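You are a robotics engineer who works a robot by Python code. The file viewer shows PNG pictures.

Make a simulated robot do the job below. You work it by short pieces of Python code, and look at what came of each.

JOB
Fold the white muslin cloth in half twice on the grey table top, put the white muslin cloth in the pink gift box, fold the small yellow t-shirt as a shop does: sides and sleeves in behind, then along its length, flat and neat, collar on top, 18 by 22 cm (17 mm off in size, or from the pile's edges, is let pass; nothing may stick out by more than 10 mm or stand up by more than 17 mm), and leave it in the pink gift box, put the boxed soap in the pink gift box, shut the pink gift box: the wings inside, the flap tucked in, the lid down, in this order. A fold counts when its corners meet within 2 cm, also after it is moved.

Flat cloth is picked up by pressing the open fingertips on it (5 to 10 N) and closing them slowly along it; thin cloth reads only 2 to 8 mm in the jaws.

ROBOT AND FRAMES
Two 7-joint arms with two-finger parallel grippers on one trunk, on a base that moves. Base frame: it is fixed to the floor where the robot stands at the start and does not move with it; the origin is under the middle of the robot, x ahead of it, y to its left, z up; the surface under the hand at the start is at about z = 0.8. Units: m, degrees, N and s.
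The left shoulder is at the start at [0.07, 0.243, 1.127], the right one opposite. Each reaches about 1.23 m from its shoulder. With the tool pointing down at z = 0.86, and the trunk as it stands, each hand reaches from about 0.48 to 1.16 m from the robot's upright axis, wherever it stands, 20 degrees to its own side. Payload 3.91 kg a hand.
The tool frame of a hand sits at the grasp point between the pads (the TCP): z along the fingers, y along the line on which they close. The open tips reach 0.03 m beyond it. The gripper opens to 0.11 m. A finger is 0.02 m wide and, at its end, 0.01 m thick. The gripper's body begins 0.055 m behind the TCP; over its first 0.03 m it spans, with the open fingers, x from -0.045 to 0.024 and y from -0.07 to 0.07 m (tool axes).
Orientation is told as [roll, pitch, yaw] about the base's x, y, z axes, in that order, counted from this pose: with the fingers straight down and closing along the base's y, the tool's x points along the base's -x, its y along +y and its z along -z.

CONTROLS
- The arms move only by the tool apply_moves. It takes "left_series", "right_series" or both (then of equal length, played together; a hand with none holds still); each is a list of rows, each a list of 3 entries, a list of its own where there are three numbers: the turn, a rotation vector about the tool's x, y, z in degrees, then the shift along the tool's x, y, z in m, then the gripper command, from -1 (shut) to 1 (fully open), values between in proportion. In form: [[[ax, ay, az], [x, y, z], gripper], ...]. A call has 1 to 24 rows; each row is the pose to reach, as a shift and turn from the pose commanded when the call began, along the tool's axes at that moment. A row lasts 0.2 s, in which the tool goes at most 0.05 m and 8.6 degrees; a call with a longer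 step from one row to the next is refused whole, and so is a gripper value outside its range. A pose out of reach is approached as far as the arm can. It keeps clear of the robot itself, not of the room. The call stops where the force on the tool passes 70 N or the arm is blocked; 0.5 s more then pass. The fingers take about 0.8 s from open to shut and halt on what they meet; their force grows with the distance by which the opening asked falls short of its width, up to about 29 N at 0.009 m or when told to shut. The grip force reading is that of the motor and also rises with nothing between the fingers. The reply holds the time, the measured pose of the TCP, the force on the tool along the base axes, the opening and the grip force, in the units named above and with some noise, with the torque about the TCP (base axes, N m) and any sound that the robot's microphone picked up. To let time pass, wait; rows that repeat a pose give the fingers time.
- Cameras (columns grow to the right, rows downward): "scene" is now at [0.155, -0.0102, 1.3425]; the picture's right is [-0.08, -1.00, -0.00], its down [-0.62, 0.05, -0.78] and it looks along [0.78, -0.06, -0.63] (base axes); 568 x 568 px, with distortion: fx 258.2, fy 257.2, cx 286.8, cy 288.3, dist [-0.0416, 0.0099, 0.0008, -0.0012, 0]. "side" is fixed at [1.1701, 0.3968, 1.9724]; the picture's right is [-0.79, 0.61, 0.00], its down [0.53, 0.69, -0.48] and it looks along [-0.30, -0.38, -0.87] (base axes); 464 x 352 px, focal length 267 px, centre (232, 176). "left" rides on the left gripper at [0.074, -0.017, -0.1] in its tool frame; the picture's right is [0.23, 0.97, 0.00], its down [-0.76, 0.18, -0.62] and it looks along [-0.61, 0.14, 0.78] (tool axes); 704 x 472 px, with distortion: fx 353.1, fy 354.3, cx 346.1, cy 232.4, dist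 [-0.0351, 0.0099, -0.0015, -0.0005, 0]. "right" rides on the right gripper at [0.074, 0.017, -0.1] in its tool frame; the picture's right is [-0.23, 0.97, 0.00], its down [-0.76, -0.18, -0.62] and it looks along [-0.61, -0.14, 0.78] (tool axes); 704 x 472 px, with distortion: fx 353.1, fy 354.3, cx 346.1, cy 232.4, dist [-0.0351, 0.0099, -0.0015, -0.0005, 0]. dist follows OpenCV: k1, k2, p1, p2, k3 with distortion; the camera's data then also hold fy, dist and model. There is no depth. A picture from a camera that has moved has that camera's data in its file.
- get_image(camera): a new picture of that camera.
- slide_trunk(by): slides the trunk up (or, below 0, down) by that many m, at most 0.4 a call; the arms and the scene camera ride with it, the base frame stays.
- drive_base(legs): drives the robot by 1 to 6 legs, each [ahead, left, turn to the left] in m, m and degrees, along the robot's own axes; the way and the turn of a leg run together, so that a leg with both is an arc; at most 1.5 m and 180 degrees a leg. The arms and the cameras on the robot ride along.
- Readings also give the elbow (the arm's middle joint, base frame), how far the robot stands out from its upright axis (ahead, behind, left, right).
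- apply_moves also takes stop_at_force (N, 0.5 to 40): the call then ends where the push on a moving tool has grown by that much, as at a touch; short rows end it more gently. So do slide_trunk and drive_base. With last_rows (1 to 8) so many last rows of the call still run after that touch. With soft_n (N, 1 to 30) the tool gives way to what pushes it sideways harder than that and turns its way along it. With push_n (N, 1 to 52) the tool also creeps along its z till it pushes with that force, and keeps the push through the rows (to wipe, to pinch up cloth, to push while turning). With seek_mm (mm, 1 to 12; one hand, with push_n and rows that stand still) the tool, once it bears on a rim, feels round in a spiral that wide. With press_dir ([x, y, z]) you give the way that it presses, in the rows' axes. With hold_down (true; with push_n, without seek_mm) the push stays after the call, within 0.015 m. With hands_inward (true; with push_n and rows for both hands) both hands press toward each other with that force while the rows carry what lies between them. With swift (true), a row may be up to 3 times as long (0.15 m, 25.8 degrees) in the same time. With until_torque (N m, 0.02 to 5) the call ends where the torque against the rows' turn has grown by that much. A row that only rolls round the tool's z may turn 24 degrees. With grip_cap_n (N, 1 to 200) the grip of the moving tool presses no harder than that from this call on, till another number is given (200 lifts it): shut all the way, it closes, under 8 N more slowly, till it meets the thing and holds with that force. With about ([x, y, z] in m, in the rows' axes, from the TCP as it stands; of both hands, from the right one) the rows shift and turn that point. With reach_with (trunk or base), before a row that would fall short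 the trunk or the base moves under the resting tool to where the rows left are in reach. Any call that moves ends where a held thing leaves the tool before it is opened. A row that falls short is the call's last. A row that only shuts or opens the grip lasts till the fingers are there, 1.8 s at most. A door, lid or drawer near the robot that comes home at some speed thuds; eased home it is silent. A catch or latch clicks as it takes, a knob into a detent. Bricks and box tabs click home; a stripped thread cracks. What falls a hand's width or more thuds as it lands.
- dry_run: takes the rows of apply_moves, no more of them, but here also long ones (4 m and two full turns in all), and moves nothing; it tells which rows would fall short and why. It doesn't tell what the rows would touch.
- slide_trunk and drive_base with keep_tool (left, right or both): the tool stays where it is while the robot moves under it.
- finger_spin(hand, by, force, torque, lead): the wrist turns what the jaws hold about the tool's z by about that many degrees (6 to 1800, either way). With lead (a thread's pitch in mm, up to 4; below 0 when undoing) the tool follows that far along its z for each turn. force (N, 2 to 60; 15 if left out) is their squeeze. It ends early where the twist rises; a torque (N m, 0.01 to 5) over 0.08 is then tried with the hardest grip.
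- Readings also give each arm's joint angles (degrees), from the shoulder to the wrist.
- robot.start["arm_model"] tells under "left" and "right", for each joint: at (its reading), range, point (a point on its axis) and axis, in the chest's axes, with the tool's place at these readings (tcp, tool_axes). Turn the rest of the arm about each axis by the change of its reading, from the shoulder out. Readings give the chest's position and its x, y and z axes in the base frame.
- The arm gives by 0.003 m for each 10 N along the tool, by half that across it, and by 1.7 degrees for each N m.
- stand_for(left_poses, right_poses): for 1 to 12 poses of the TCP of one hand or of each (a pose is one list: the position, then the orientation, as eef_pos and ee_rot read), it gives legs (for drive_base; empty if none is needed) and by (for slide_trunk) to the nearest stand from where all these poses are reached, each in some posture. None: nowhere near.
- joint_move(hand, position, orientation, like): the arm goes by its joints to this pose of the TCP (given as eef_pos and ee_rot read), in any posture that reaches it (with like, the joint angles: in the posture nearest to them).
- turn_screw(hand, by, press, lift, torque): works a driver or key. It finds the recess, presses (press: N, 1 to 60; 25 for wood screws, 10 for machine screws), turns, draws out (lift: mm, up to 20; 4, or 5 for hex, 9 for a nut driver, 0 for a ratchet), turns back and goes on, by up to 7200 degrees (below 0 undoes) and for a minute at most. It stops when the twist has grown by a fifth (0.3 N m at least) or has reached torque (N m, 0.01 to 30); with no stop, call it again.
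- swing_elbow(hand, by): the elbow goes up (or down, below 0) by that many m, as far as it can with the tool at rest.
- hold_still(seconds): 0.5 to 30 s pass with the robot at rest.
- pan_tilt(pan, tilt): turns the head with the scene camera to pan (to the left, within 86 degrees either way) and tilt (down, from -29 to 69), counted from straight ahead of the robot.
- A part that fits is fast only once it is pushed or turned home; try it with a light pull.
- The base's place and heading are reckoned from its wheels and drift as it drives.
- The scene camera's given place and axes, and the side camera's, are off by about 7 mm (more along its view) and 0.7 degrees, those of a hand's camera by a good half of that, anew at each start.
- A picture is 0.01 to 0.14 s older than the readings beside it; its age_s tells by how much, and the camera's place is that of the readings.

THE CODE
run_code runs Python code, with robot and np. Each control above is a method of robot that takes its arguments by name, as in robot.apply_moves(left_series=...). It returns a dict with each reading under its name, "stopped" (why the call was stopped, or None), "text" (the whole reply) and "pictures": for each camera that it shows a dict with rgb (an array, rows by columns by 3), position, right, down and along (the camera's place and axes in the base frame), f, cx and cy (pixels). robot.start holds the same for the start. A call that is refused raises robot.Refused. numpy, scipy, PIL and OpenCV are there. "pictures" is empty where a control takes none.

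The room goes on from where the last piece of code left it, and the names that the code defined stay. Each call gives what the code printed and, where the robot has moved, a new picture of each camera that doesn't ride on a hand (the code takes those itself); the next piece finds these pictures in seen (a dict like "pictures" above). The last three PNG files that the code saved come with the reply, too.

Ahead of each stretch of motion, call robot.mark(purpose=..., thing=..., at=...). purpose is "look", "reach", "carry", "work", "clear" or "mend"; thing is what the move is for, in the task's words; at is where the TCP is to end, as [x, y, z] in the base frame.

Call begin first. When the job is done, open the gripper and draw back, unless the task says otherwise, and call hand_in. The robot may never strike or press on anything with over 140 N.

Request:
begin()

```text
The code runs in /workdir/runs/start0.
clock: 0.0
left_eef_pos: [0.7585, 0.0777, 1.0926]
left_ee_rot: [0.1, 0.1, 0.0]
left_contact_force: [0.0, 0.0, 0.0]
left_moment: [0.0, 0.0, 0.0]
left_grip_width: 0.11
left_gripper_force: 0.0
left_joint angles: [100.4, 35.0, -85.9, 101.7, -79.9, 97.9, -112.4]
left_elbow: [0.526, 0.523, 1.213]
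right_eef_pos: [0.7422, -0.4981, 1.1066]
right_ee_rot: [0.1, 0.0, 0.0]
right_contact_force: [0.0, 0.0, 0.0]
right_moment: [0.0, 0.0, 0.0]
right_grip_width: 0.11
right_gripper_force: 0.1
right_joint angles: [-30.6, 126.4, 27.0, 99.5, 119.3, -76.7, 24.3]
right_elbow: [0.269, -0.667, 1.398]
trunk travel left (down, up): [-0.572, 0.368]
robot x, y, heading: [0.0002, 0.0008, -0.1]
stands out: [0.82, 0.27, 0.6, 0.77]
chest position: [0.0106, -0.0024, 1.126]
chest axes: [[1.0, 0.0002, -0.0094], [-0.0002, 1.0, 0.0021], [0.0094, -0.0021, 1.0]]
head pan, tilt: [-4.6, 38.2]
at 0 s; pictures: scene, side
```

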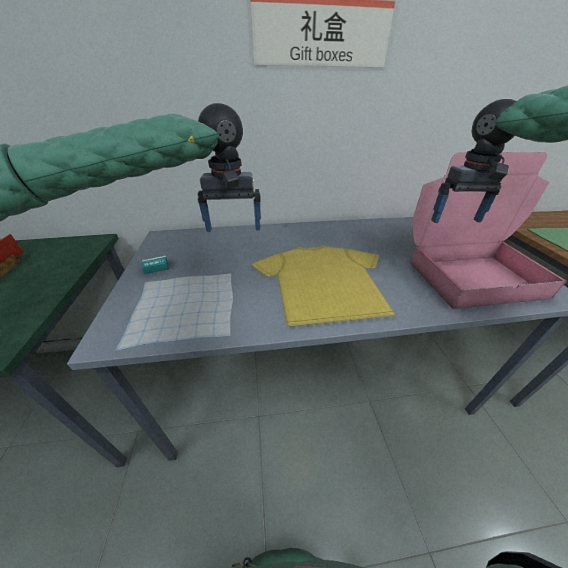

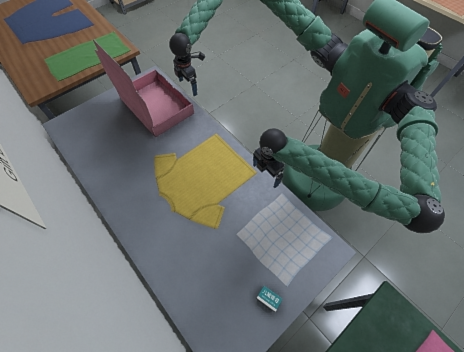

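```python
import cv2, json
from PIL import Image
print(robot.start.keys())
for k,v in robot.start.items():
    if k not in ('pictures','text'): print(k, v)
for c,p in robot.start['pictures'].items():
    print(c, {k:v for k,v in p.items() if k!='rgb'})
P={}
for c in ['scene','side','left','right']:
    r=robot.get_image(camera=c)
    P[c]=r['pictures'][c]
    print(c, {k:v for k,v in P[c].items() if k!='rgb'})
def save(p,name,s=1,crop=None):
    im=p['rgb'] if isinstance(p,dict) else p
    if crop: im=im[crop[1]:crop[3],crop[0]:crop[2]]
    im=cv2.resize(im,None,fx=s,fy=s,interpolation=cv2.INTER_CUBIC)
    Image.fromarray(im).save(name)
save(P['left'],'l.png',1.5);save(P['right'],'r.png',1.5);save(P['side'],'s.png',3)
```

```text
dict_keys(['stopped', 'text', 'clock', 'left_eef_pos', 'left_ee_rot', 'left_contact_force', 'left_moment', 'left_grip_width', 'left_gripper_force', 'left_joint angles', 'left_elbow', 'right_eef_pos', 'right_ee_rot', 'right_contact_force', 'right_moment', 'right_grip_width', 'right_gripper_force', 'right_joint angles', 'right_elbow', 'trunk travel left (down, up)', 'robot x, y, heading', 'stands out', 'chest position', 'chest axes', 'head pan, tilt', 'pictures', 'arm_model'])
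stopped None
clock 0.0
left_eef_pos [0.7585, 0.0777, 1.0926]
left_ee_rot [0.1, 0.1, 0.0]
left_contact_force [0.0, 0.0, 0.0]
left_moment [0.0, 0.0, 0.0]
left_grip_width 0.11
left_gripper_force 0.0
left_joint angles [100.4, 35.0, -85.9, 101.7, -79.9, 97.9, -112.4]
left_elbow [0.526, 0.523, 1.213]
right_eef_pos [0.7422, -0.4981, 1.1066]
right_ee_rot [0.1, 0.0, 0.0]
right_contact_force [0.0, 0.0, 0.0]
right_moment [0.0, 0.0, 0.0]
right_grip_width 0.11
right_gripper_force 0.1
right_joint angles [-30.6, 126.4, 27.0, 99.5, 119.3, -76.7, 24.3]
right_elbow [0.269, -0.667, 1.398]
trunk travel left (down, up) [-0.572, 0.368]
robot x, y, heading [0.0002, 0.0008, -0.1]
stands out [0.82, 0.27, 0.6, 0.77]
chest position [0.0106, -0.0024, 1.126]
chest axes [[1.0, 0.0002, -0.0094], [-0.0002, 1.0, 0.0021], [0.0094, -0.0021, 1.0]]
head pan, tilt [-4.6, 38.2]
arm_model {'left': {'at': [100.42, 35.03, -85.88, 101.71, -79.94, 97.88, -112.35], 'range': [[-66.0, 170.0], [-23.0, 147.0], [-147.0, 147.0], [2.0, 144.0], [-164.0, 164.0], [-115.0, 115.0], [-172.0, 172.0]], 'point': [[0.0594, 0.1582, 0.001], [0.0594, 0.2449, 0.0008], [0.1899, 0.338, 0.0259], [0.5146, 0.5251, 0.091], [0.6076, 0.3936, 0.1213], [0.7346, 0.0826, 0.1709], [0.7355, 0.0825, 0.1159]], 'axis': [[0.0, -1.0, 0.0021], [-0.1901, 0.0021, 0.9818], [-0.804, -0.5743, -0.1544], [0.2301, -0.0609, -0.9713], [-0.3739, 0.9159, -0.146], [0.9249, 0.38, 0.0154], [-0.0177, 0.0025, 0.9998]], 'slides': [False, False, False, False, False, False, False], 'tcp': [0.7379, 0.0822, -0.0191], 'tool_axes': [[-0.9998, 0.0003, -0.0177], [0.0004, 1.0, -0.0024], [0.0177, -0.0025, -0.9998]]}, 'right': {'at': [-30.61, 126.44, 27.02, 99.53, 119.35, -76.7, 24.27], 'range': [[-66.0, 170.0], [-23.0, 147.0], [-147.0, 147.0], [2.0, 144.0], [-164.0, 164.0], [-115.0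, 115.0], [-172.0, 172.0]], 'point': [[0.0594, -0.1535, 0.0016], [0.0594, -0.2401, 0.0018], [0.1077, -0.3705, 0.0855], [0.2558, -0.6646, 0.2759], [0.415, -0.6286, 0.2597], [0.7177, -0.4932, 0.187], [0.7187, -0.4933, 0.132]], 'axis': [[0.0, -1.0, 0.0021], [-0.8654, 0.0011, 0.5012], [0.2977, -0.8034, 0.5158], [-0.034, 0.531, 0.8467], [0.8916, 0.3989, -0.2143], [0.4103, -0.9119, 0.0095], [0.0186, -0.0021, -0.9998]], 'slides': [False, False, False, False, False, False, False], 'tcp': [0.7212, -0.4936, -0.003], 'tool_axes': [[-0.9998, 0.0007, -0.0186], [0.0007, 1.0, -0.0021], [0.0186, -0.0021, -0.9998]]}}
scene {'position': array([ 0.155 , -0.0102,  1.3425]), 'right': array([-0.0793, -0.9969, -0.0014]), 'down': array([-0.6231,  0.0506, -0.7805]), 'along': array([ 0.7781, -0.061 , -0.6252]), 'f': 258.2, 'cx': 286.8, 'cy': 288.3, 'fy': 257.2, 'dist': array([-0.0416,  0.0099,  0.0008, -0.0012,  0.    ]), 'model': 'radial', 'age_s': 0.027}
right {'position': array([ 0.6686, -0.4809,  1.2072]), 'right': array([0.2279, 0.9737, 0.0016]), 'down': array([ 0.7618, -0.1794,  0.6225]), 'along': array([ 0.6064, -0.1406, -0.7827]), 'f': 353.1, 'cx': 346.1, 'cy': 232.4, 'fy': 354.3, 'dist': array([-0.0351,  0.0099, -0.0015, -0.0005,  0.    ]), 'model': 'radial', 'age_s': 0.031}
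left {'position': array([0.6855, 0.0618, 1.1919]), 'right': array([-0.2267,  0.974 ,  0.0017]), 'down': array([0.7627, 0.1765, 0.6222]), 'along': array([ 0.6057,  0.1424, -0.7829]), 'f': 353.1, 'cx': 346.1, 'cy': 232.4, 'fy': 354.3, 'dist': array([-0.0351,  0.0099, -0.0015, -0.0005,  0.    ]), 'model': 'radial', 'age_s': 0.014}
side {'position': array([1.1701, 0.3968, 1.9724]), 'right': array([-0.7931,  0.6091,  0.    ]), 'down': array([ 0.5327,  0.6936, -0.4849]), 'along': array([-0.2954, -0.3846, -0.8745]), 'f': 266.6, 'cx': 232.0, 'cy': 176.0, 'age_s': 0.061}
scene {'position': array([ 0.155 , -0.0102,  1.3425]), 'right': array([-0.0793, -0.9969, -0.0014]), 'down': array([-0.6231,  0.0506, -0.7805]), 'along': array([ 0.7781, -0.061 , -0.6252]), 'f': 258.2, 'cx': 286.8, 'cy': 288.3, 'fy': 257.2, 'dist': array([-0.0416,  0.0099,  0.0008, -0.0012,  0.    ]), 'model': 'radial', 'age_s': 0.027}
side {'position': array([1.1701, 0.3968, 1.9724]), 'right': array([-0.7931,  0.6091,  0.    ]), 'down': array([ 0.5327,  0.6936, -0.4849]), 'along': array([-0.2954, -0.3846, -0.8745]), 'f': 266.6, 'cx': 232.0, 'cy': 176.0, 'age_s': 0.061}
left {'position': array([0.6855, 0.0618, 1.1919]), 'right': array([-0.2267,  0.974 ,  0.0017]), 'down': array([0.7627, 0.1765, 0.6222]), 'along': array([ 0.6057,  0.1424, -0.7829]), 'f': 353.1, 'cx': 346.1, 'cy': 232.4, 'fy': 354.3, 'dist': array([-0.0351,  0.0099, -0.0015, -0.0005,  0.    ]), 'model': 'radial', 'age_s': 0.014}
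right {'position': array([ 0.6686, -0.4809,  1.2072]), 'right': array([0.2279, 0.9737, 0.0016]), 'down': array([ 0.7618, -0.1794,  0.6225]), 'along': array([ 0.6064, -0.1406, -0.7827]), 'f': 353.1, 'cx': 346.1, 'cy': 232.4, 'fy': 354.3, 'dist': array([-0.0351,  0.0099, -0.0015, -0.0005,  0.    ]), 'model': 'radial', 'age_s': 0.031}
at 0 s; pictures: l.png, r.png, s.png
```

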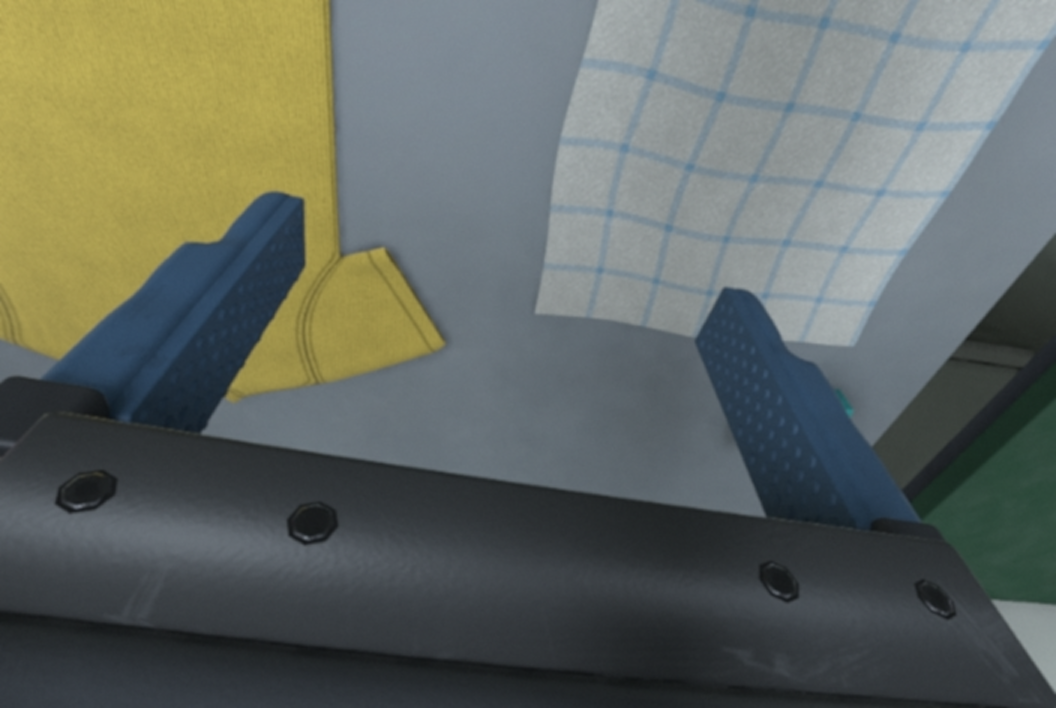

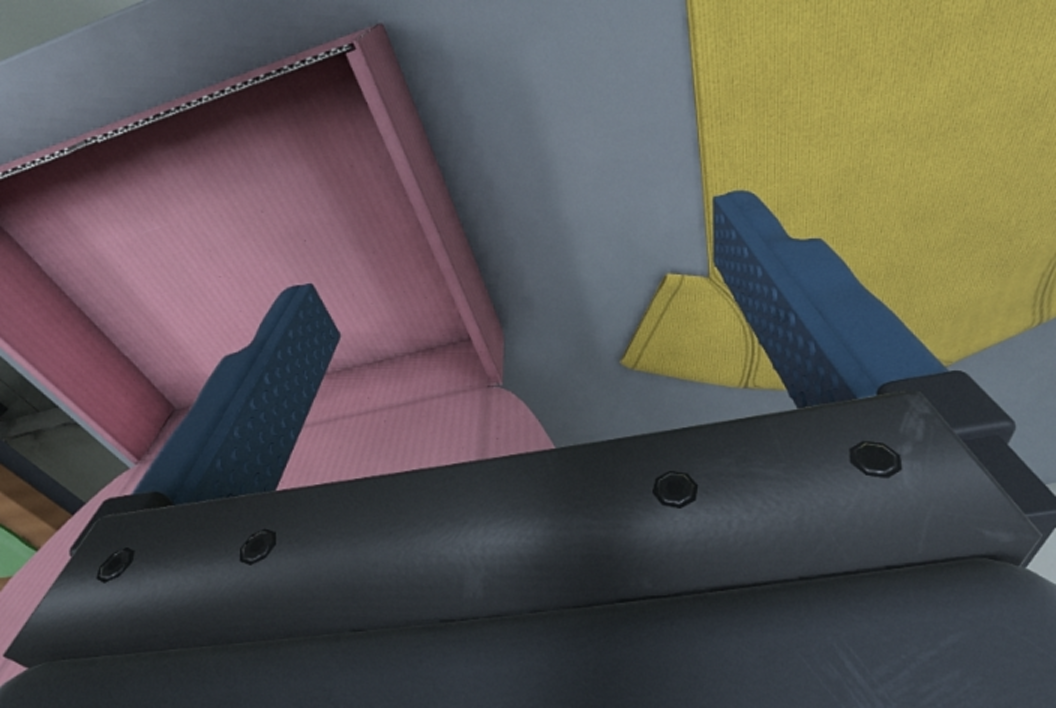

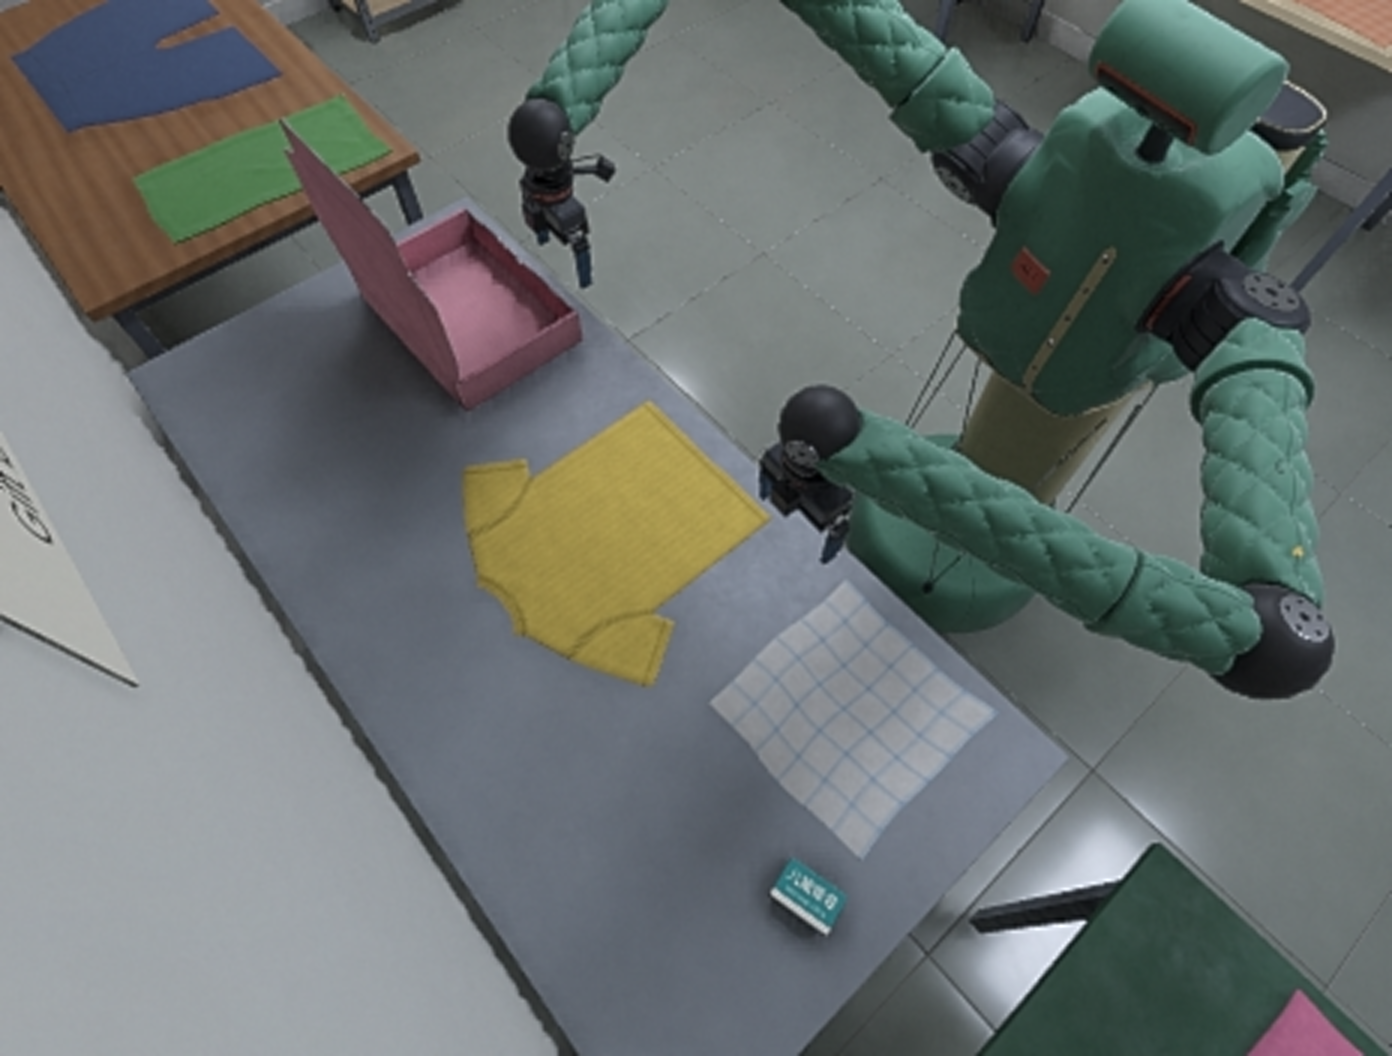

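```python
from scipy.spatial.transform import Rotation as Rot
def camK(p):
    K=np.array([[p['f'],0,p['cx']],[0,p.get('fy',p['f']),p['cy']],[0,0,1.]])
    d=np.array(p.get('dist',np.zeros(5)),float)
    R=np.array([p['right'],p['down'],p['along']],float)
    return K,d,R,np.array(p['position'],float)
def proj(p,X):
    K,d,R,c=camK(p)
    X=np.asarray(X,float); sh=X.shape
    Y=(X.reshape(-1,3)-c)@R.T
    z=Y[:,2]; x=Y[:,0]/z; y=Y[:,1]/z
    r2=x*x+y*y
    rad=1+d[0]*r2+d[1]*r2*r2+d[4]*r2**3
    xd=x*rad+2*d[2]*x*y+d[3]*(r2+2*x*x); yd=y*rad+d[2]*(r2+2*y*y)+2*d[3]*x*y
    uv=np.stack([K[0,0]*xd+K[0,2],K[1,1]*yd+K[1,2]],1)
    uv[(z<=0.01)|(r2>4)]=-1000
    return uv.reshape(sh[:-1]+(2,))
def ray(p,uv):
    K,d,R,c=camK(p)
    n=cv2.undistortPoints(np.array(uv,float).reshape(-1,1,2),K,d).reshape(-1,2)
    D=np.c_[n,np.ones(len(n))]@R
    return c,D/np.linalg.norm(D,axis=1,keepdims=True)
def bp(p,uv,z):
    c,D=ray(p,uv)
    t=(z-c[2])/D[:,2]
    return (c+D*t[:,None]).squeeze()
def tri(obs):
    A=np.zeros((3,3));b=np.zeros(3);L=[]
    for p,uv in obs:
        c,D=ray(p,uv);d=D[0];M=np.eye(3)-np.outer(d,d);A+=M;b+=M@c;L.append((c,M))
    X=np.linalg.solve(A,b)
    return X,[round(float(np.linalg.norm(M@(X-c))),4) for c,M in L]
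def ortho(p,xr,yr,z,res=0.001,grid=0.05,name=None,pts=None):
    # picture up = +x, left = +y
    xs=np.arange(xr[1],xr[0],-res); ys=np.arange(yr[1],yr[0],-res)
    Xg,Yg=np.meshgrid(xs,ys,indexing='ij')
    uv=proj(p,np.stack([Xg,Yg,np.full_like(Xg,z)],-1)).astype(np.float32)
    im=cv2.remap(p['rgb'],uv[...,0],uv[...,1],cv2.INTER_CUBIC)
    if grid:
        o=im.copy()
        for x in np.arange(np.ceil(xr[0]/grid)*grid,xr[1],grid):
            r=int(round((xr[1]-x)/res)); cv2.line(o,(0,r),(im.shape[1],r),(255,0,0),1); cv2.putText(im,'%.2f'%x,(2,r-2),0,0.4,(255,255,255),1);cv2.putText(o,'%.2f'%x,(2,r-2),0,0.4,(255,255,255),1)
        for y in np.arange(np.ceil(yr[0]/grid)*grid,yr[1],grid):
            c=int(round((yr[1]-y)/res)); cv2.line(o,(c,0),(c,im.shape[0]),(255,0,0),1); cv2.putText(im,'%.2f'%y,(c+2,12),0,0.4,(255,255,255),1);cv2.putText(o,'%.2f'%y,(c+2,12),0,0.4,(255,255,255),1)
        im=cv2.addWeighted(im,0.7,o,0.3,0)
    if pts is not None:
        for q in pts: cv2.circle(im,(int(round((yr[1]-q[1])/res)),int(round((xr[1]-q[0])/res))),3,(0,255,0),1)
    if name: Image.fromarray(im).save(name)
    return im
P0=dict(P)
ortho(P['scene'],(0.45,1.15),(-0.95,0.55),0.8,name='a.png')
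ortho(P['side'],(0.45,1.15),(-0.95,0.55),0.8,name='b.png')
save(P['scene'],'c.png',5,(390,130,568,330))
```

```text
at 0 s; pictures: a.png, b.png, c.png
```

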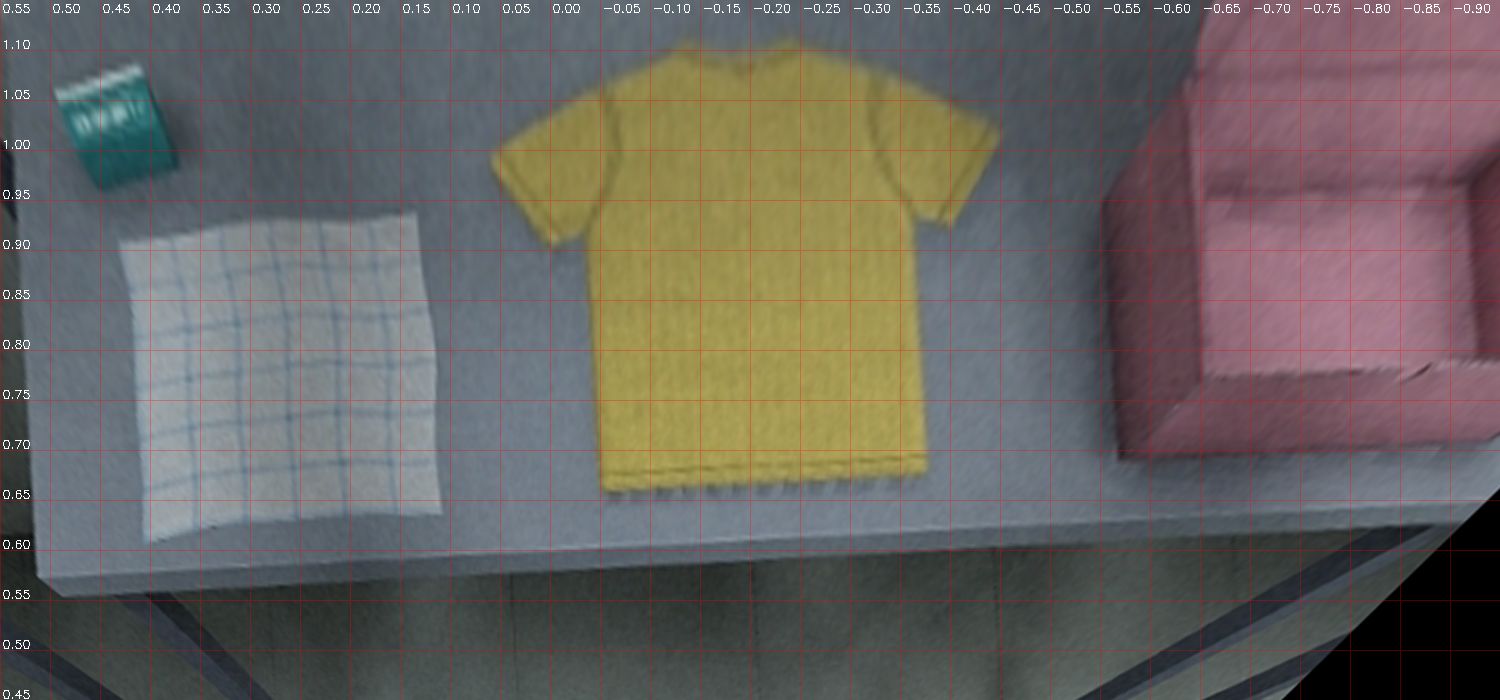

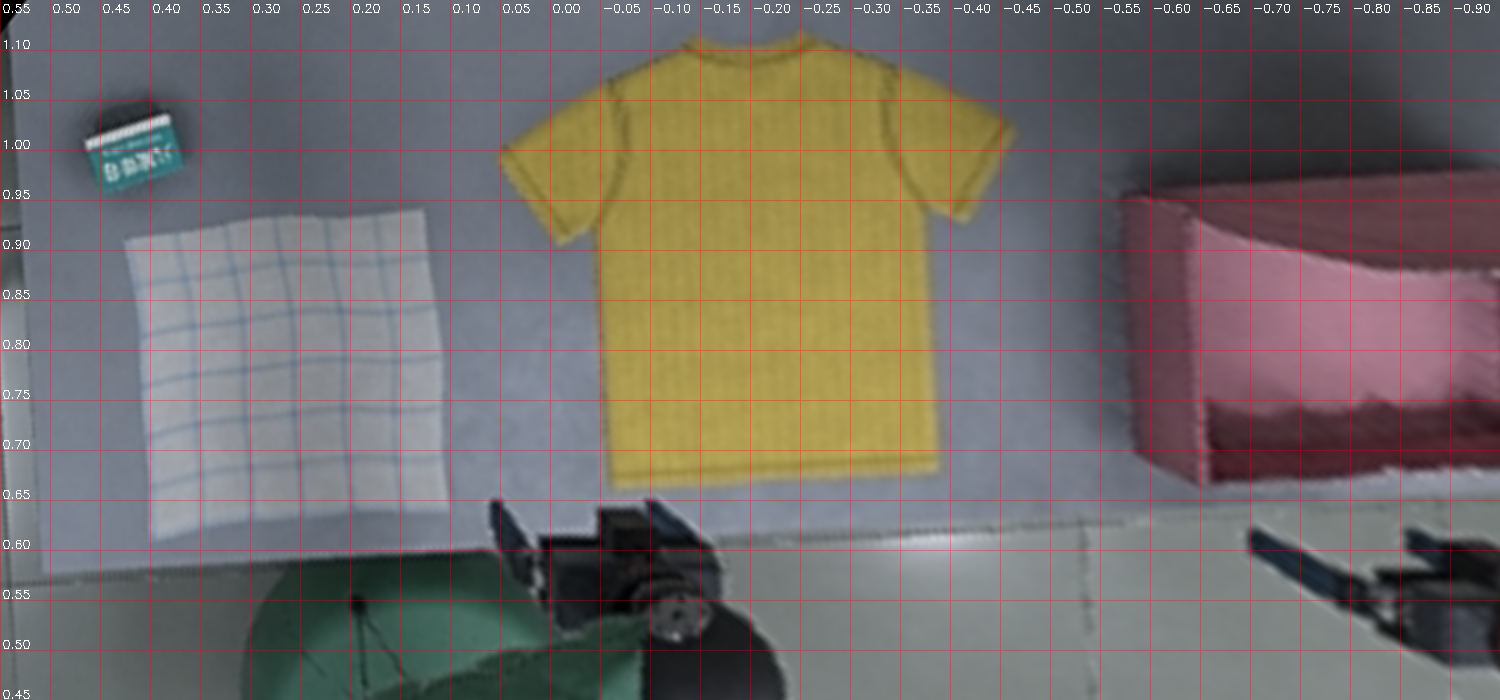

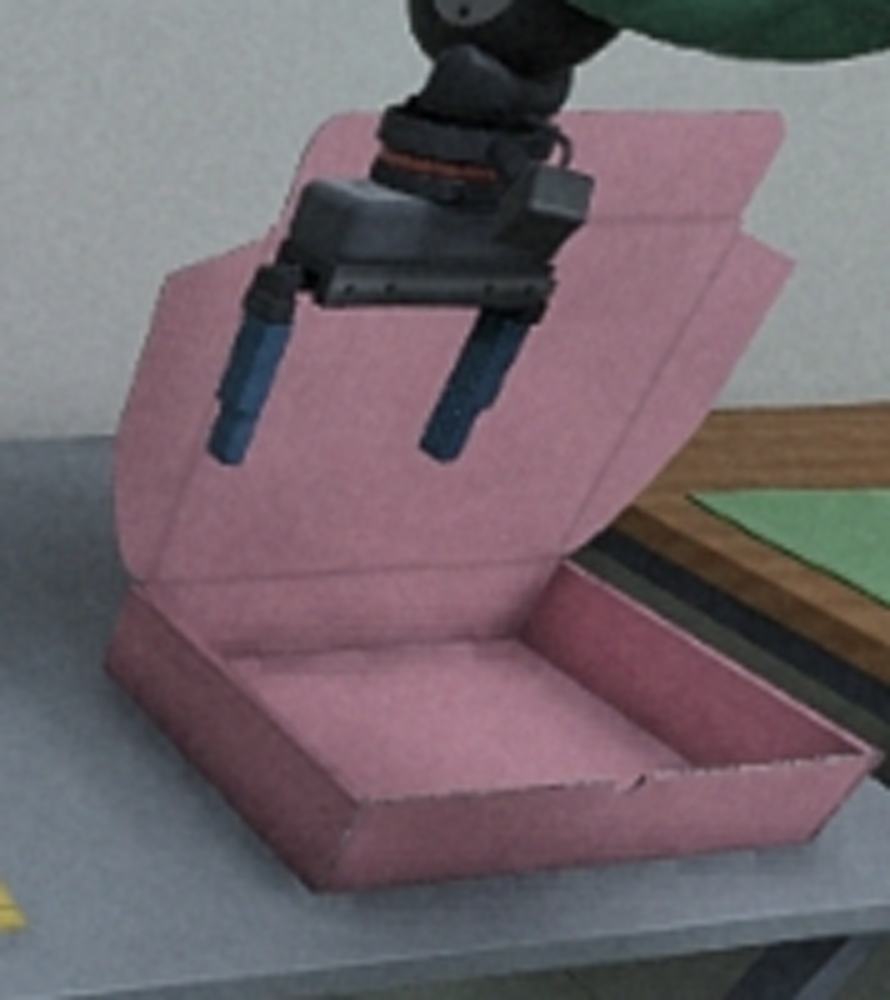

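```python
R0=np.diag([-1.,1,-1])
def Rm(rpy): return Rot.from_euler('xyz',rpy,degrees=True).as_matrix()@R0
def rpy_of(R): return Rot.from_matrix(R@R0).as_euler('xyz',degrees=True)
S=robot.start
def tipcorners(pos,R,w):
    out=[]
    for s in (-1,1):
        for dx in (-.01,.01):
            for dy in (0,.01):
                out.append(np.array(pos)+R@np.array([dx,s*(w/2+dy),0.03]))
    return np.array(out)
def mark_pts(p,X,name,s=3,crop=None,col=(255,0,0)):
    im=p['rgb']; 
    if crop is None: crop=(0,0,im.shape[1],im.shape[0])
    im=cv2.resize(im[crop[1]:crop[3],crop[0]:crop[2]],None,fx=s,fy=s,interpolation=cv2.INTER_CUBIC)
    if X is not None:
      for u in proj(p,np.array(X).reshape(-1,3)):
        cv2.circle(im,(int(round((u[0]-crop[0]+.5)*s-.5)),int(round((u[1]-crop[1]+.5)*s-.5))),2,col,-1)
    if name: Image.fromarray(im).save(name)
    return im
TL=tipcorners(S['left_eef_pos'],Rm(S['left_ee_rot']),0.11);TR=tipcorners(S['right_eef_pos'],Rm(S['right_ee_rot']),0.11)
a=np.hstack([mark_pts(P['left'],TL,None,6,(140,110,240,210)),mark_pts(P['left'],TL,None,6,(440,170,540,270))])
b=np.hstack([mark_pts(P['right'],TR,None,6,(150,170,250,270)),mark_pts(P['right'],TR,None,6,(450,110,550,210))])
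Image.fromarray(np.vstack([a,b])).save('a.png')
a=np.hstack([mark_pts(P['scene'],TL,None,8,(190,170,270,250)),mark_pts(P['scene'],TR,None,8,(420,160,500,240))])
b=np.hstack([mark_pts(P['side'],TL,None,8,(230,120,310,200)),mark_pts(P['side'],TR,None,8,(150,30,230,110))])
Image.fromarray(np.vstack([a,b])).save('b.png')
a=ortho(P['left'],(0.55,1.15),(-0.3,0.55),0.8);b=ortho(P['right'],(0.55,1.15),(-0.95,-0.1),0.8)
Image.fromarray(np.hstack([a,b])).save('c.png')
```

```text
at 0 s; pictures: a.png, b.png, c.png
```

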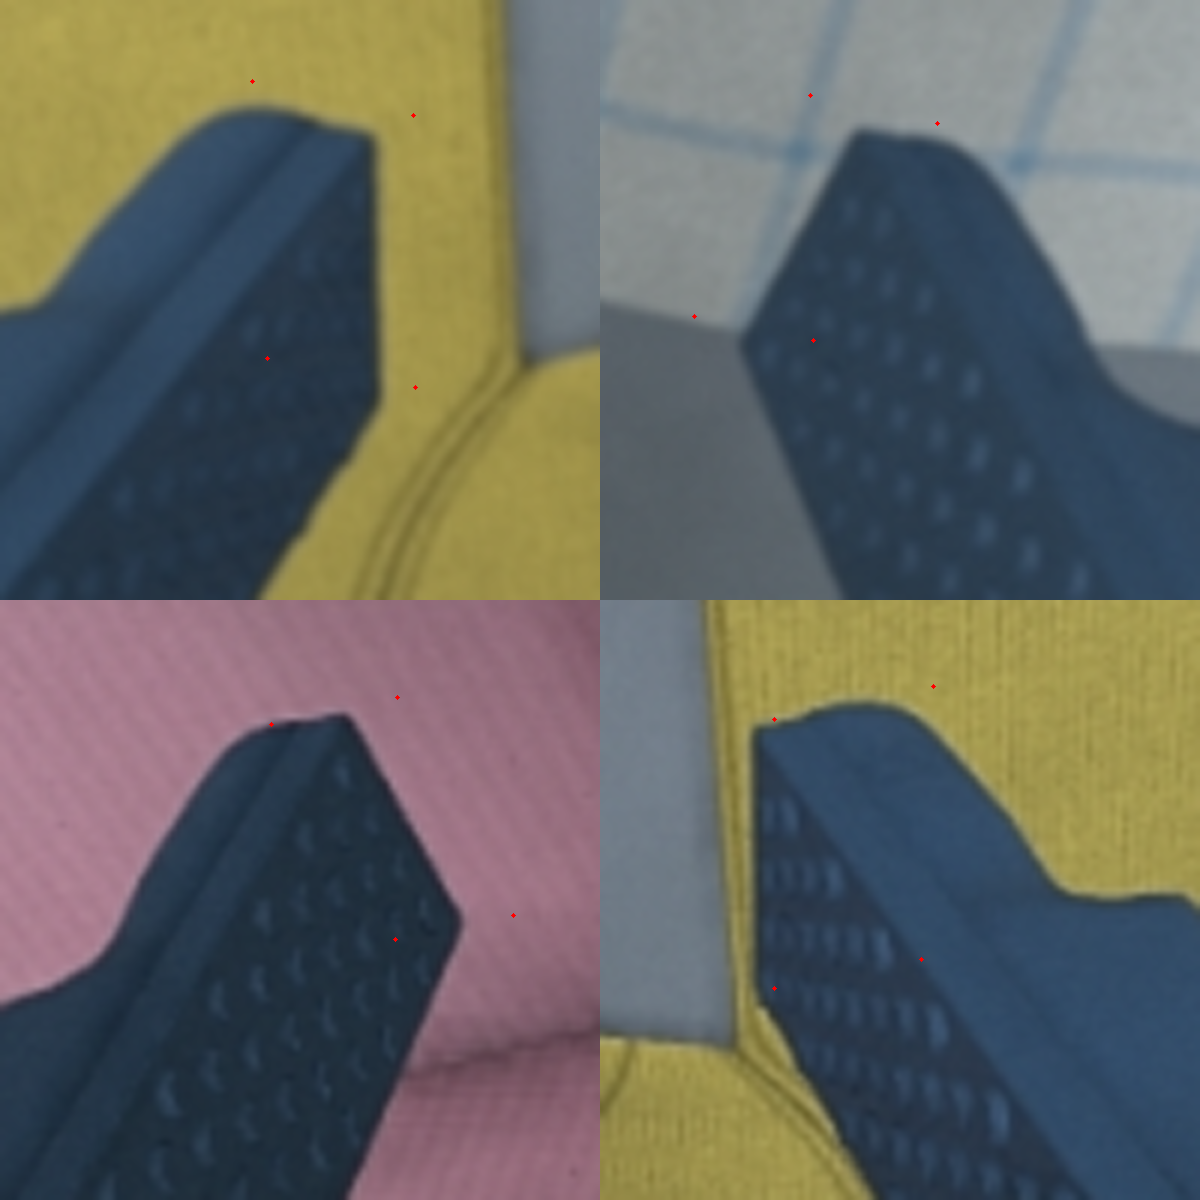

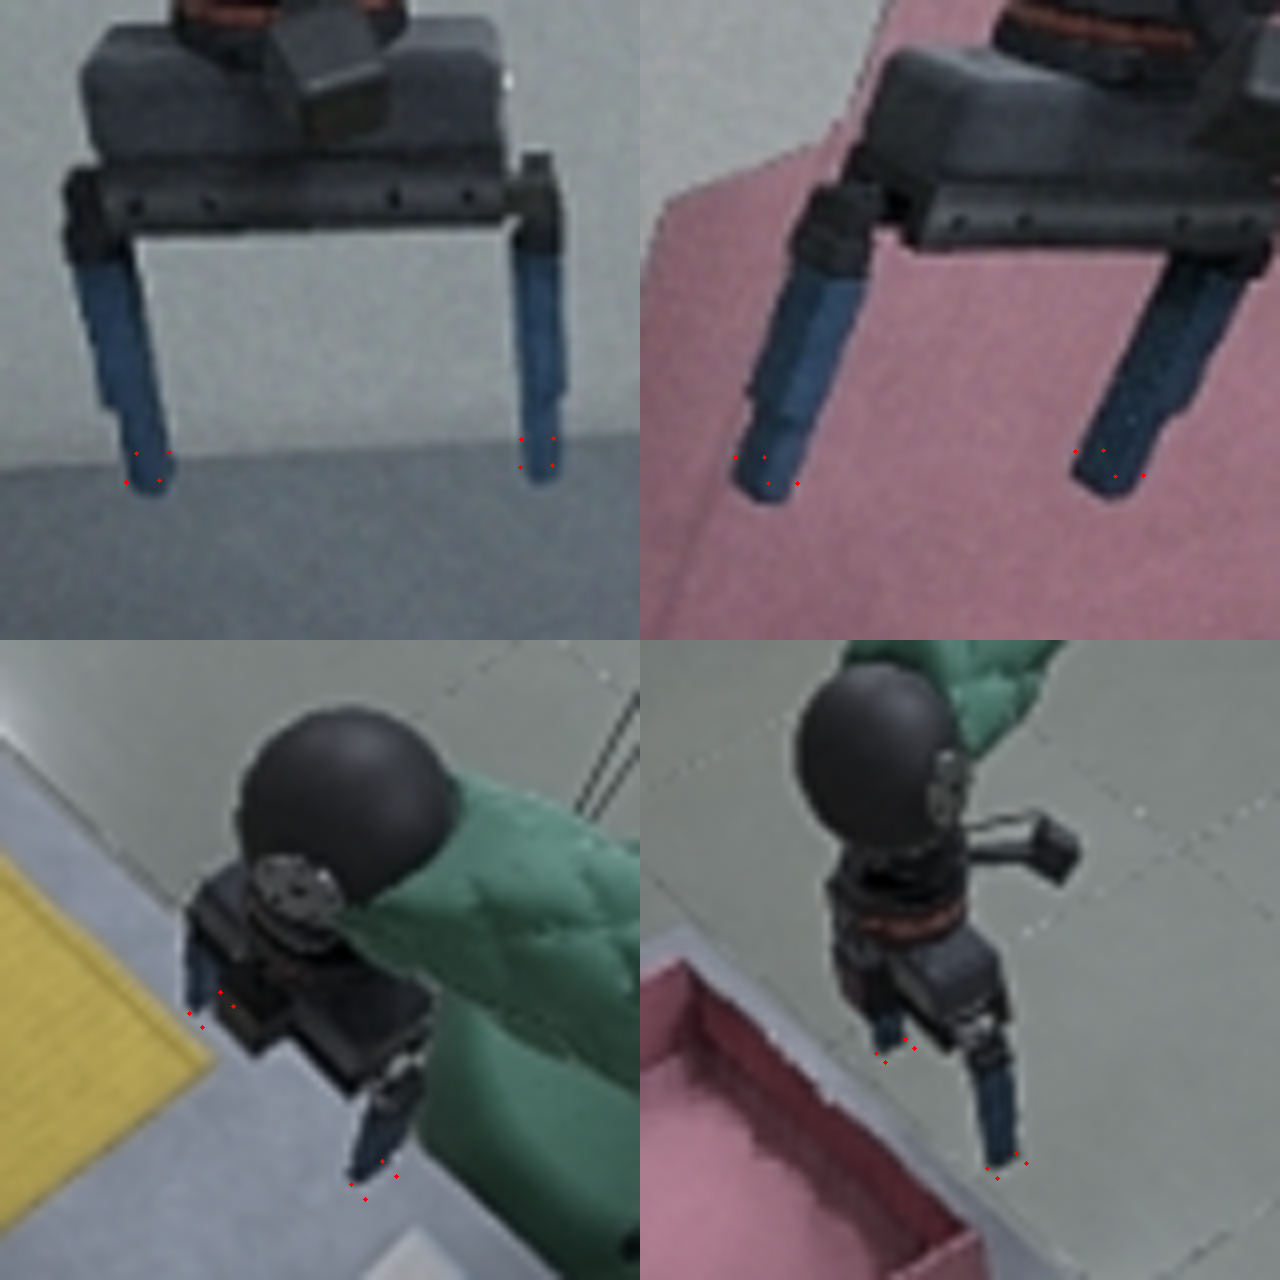

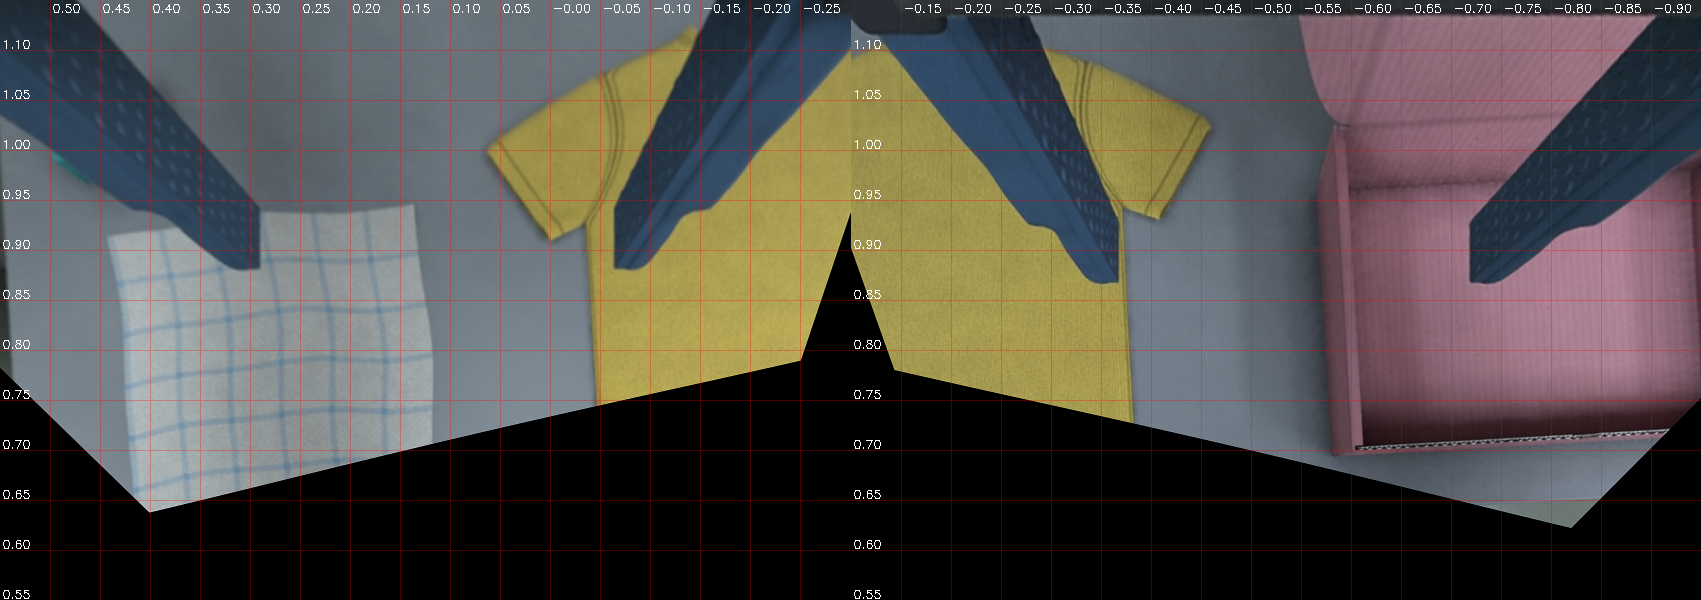

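```python
from scipy.optimize import least_squares
feat={'mFL':(0.912,0.425),'mFR':(0.941,0.127),'mNR':(0.639,0.102),'mNL':(0.610,0.397),'hemL':(0.660,-0.061),'hemR':(0.680,-0.389),
'slLt':(0.997,0.052),'slLb':(0.905,-0.009),'slRt':(1.019,-0.466),'slRb':(0.927,-0.414),'g1':(0.790,0.208),'g2':(0.826,0.358),'g3':(0.738,0.255)}
def patch(p,c,h,res=0.0005):
    im=ortho(p,(c[0]-h,c[0]+h-1e-9),(c[1]-h,c[1]+h-1e-9),0.8,res=res,grid=0).astype(np.float32)
    return im
def featimg(im,key):
    im=cv2.GaussianBlur(im,(0,0),4)
    if key[0] in 'hs': return im[...,0]-im[...,2]
    if key[0]=='g': return im[...,0]-im[...,2]
    return im[...,0]
obs=[]
vis={'scene':list(feat),'left':['mFL','mFR','slLt','slLb','g1','g2','g3'],'right':['slRt','slRb']}
for k,c in feat.items():
    obs.append(('side',k,proj(P0['side'],[c[0],c[1],0.8])))
    T=featimg(patch(P0['side'],c,0.022),k)
    for cam in vis:
        if k not in vis[cam]: continue
        I=featimg(patch(P0[cam],c,0.042),k)
        m=cv2.matchTemplate(I,T,cv2.TM_CCOEFF_NORMED); _,mx,_,loc=cv2.minMaxLoc(m)
        d=-(np.array([loc[1],loc[0]])-40)*0.0005
        print(cam,k,round(mx,2),d)
        obs.append((cam,k,proj(P0[cam],[c[0]+d[0],c[1]+d[1],0.8])))
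# fingertip inner corners seen in hand cameras (pixel), tool coords
def px(crop,s,u,v): return np.array([crop[0]+(u+.5)/s-.5,crop[1]+(v+.5)/s-.5])
RL,RR=Rm(S['left_ee_rot']),Rm(S['right_ee_rot']);pL,pR=np.array(S['left_eef_pos']),np.array(S['right_eef_pos'])
fo=[('left',(1,-1),px((140,110),6,375,135)),('left',(-1,-1),px((140,110),6,381,403)),('left',(1,1),px((440,170),6,260,128)),('left',(-1,1),px((440,170),6,141,345)),
('right',(1,-1),px((150,170),6,347,112)),('right',(-1,-1),px((150,170),6,463,320)),('right',(1,1),px((450,110),6,153,128)),('right',(-1,1),px((450,110),6,155,395))]
# tip centres in fixed cameras
ft=[('scene',pL+RL@[0,.06,.03],px((190,170),8,152,477)),('scene',pL+RL@[0,-.06,.03],px((190,170),8,541,467)),('scene',pR+RR@[0,.06,.03],px((420,160),8,124,486)),('scene',pR+RR@[0,-.06,.03],px((420,160),8,467,481)),
('side',pL+RL@[0,.06,.03],px((230,120),8,368,530)),('side',pR+RR@[0,.06,.03],px((150,30),8,361,516))]
cams=['scene','side','left','right'];keys=list(feat)
def corr(p,v):
    q=dict(p);R=np.array([p['right'],p['down'],p['along']],float)
    q['position']=np.array(p['position'])+R.T@v[:3]
    R2=Rot.from_rotvec(v[3:]).as_matrix()@R
    q['right'],q['down'],q['along']=R2
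    return q
def res(x):
    C={c:corr(P0[c],x[6*i:6*i+6]) for i,c in enumerate(cams)}
    z=x[24];hw,hy=x[25],x[26];pts=x[27:].reshape(-1,2);r=[]
    for cam,k,uv in obs: r+=list((proj(C[cam],[*pts[keys.index(k)],z])-uv)/0.6)
    for cam,(a,b),uv in fo:
        p_,R_=(pL,RL) if cam=='left' else (pR,RR)
        r+=list((proj(C[cam],p_+R_@[a*hw,b*hy,0.03])-uv)/1.0)
    for cam,X,uv in ft: r+=list((proj(C[cam],X)-uv)/0.8)
    for i,c in enumerate(cams):
        s=1 if i<2 else .55
        r+=list(x[6*i:6*i+3]/(np.array([.004,.004,.007])*s))+list(x[6*i+3:6*i+6]/(np.radians(.45)*s))
    r+=[(z-.8)/.02,(hw-.01)/.001,(hy-.055)/.001]
    return np.array(r)
x0=np.r_[np.zeros(24),.8,.01,.055,np.array([feat[k] for k in keys]).ravel()]
sol=least_squares(res,x0);x=sol.x
print('cost',sol.cost,'z',x[24:27])
CORR={c:x[6*i:6*i+6] for i,c in enumerate(cams)}
for c in cams: print(c,(CORR[c][:3]*1000).round(1),np.degrees(CORR[c][3:]).round(2))
F={k:x[27:].reshape(-1,2)[i] for i,k in enumerate(keys)}
for k in F: print(k,F[k].round(4))
```

```text
scene mFL 0.99 [-0.0035  0.006 ]
left mFL 1.0 [0.0035 0.0165]
scene mFR 0.99 [-0.0045  0.007 ]
left mFR 0.99 [0.0045 0.0105]
scene mNR 0.99 [-0.003  0.007]
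scene mNL 0.99 [-0.0015  0.0065]
scene hemL 0.99 [-0.003   0.0095]
scene hemR 0.99 [-0.0025  0.013 ]
scene slLt 1.0 [-0.003   0.0075]
left slLt 0.99 [0.0065 0.0095]
scene slLb 1.0 [-0.003   0.0095]
left slLb 0.98 [0.005  0.0085]
scene slRt 0.99 [-0.005   0.0155]
right slRt 0.98 [0.0035 0.007 ]
scene slRb 0.99 [-0.0045  0.016 ]
right slRb 0.98 [0.003  0.0085]
scene g1 0.96 [-0.0035  0.006 ]
left g1 0.89 [0.0005 0.0115]
scene g2 0.97 [-0.004  0.005]
left g2 0.92 [0.001  0.0145]
scene g3 0.96 [-0.003  0.005]
left g3 0.88 [0.    0.012]
cost 5.808826460261553 z [0.80115904 0.00965621 0.05589379]
scene [-1.2 -2.4 -2.4] [-0.11 -0.07  0.11]
side [ 0.1  0.6 -2.2] [ 0.25 -0.16  0.13]
left [-0.5 -2.3  5.5] [-0.08  0.11 -0.02]
right [ 2.  -0.8  0.8] [ 0.01 -0.21  0.05]
mFL [0.9127 0.433 ]
mFR [0.942 0.135]
mNR [0.6395 0.1098]
mNL [0.6105 0.405 ]
hemL [ 0.6611 -0.0519]
hemR [ 0.6823 -0.3787]
slLt [0.9989 0.0603]
slLb [ 9.071e-01 -3.000e-04]
slRt [ 1.0214 -0.455 ]
slRb [ 0.9293 -0.4021]
g1 [0.7901 0.2157]
g2 [0.826  0.3656]
g3 [0.7386 0.2624]
at 0 s; pictures: none, as the robot has not moved
```

```python
def snap(c):
    return corr(robot.get_image(camera=c)['pictures'][c],CORR[c])
def avg(c,n=4):
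    ps=[snap(c) for _ in range(n)];p=dict(ps[-1]);p['rgb']=np.mean([q['rgb'].astype(np.float32) for q in ps],0).round().astype(np.uint8);return p
C0={c:avg(c) for c in cams}
mark_pts(C0['side'],None,'a.png',10,(85,30,205,145))
mark_pts(C0['scene'],None,'b.png',7,(400,140,568,320))
mark_pts(C0['right'],None,'c.png',3,(0,0,400,340))
```

```text
at 0 s; pictures: a.png, b.png, c.png
```

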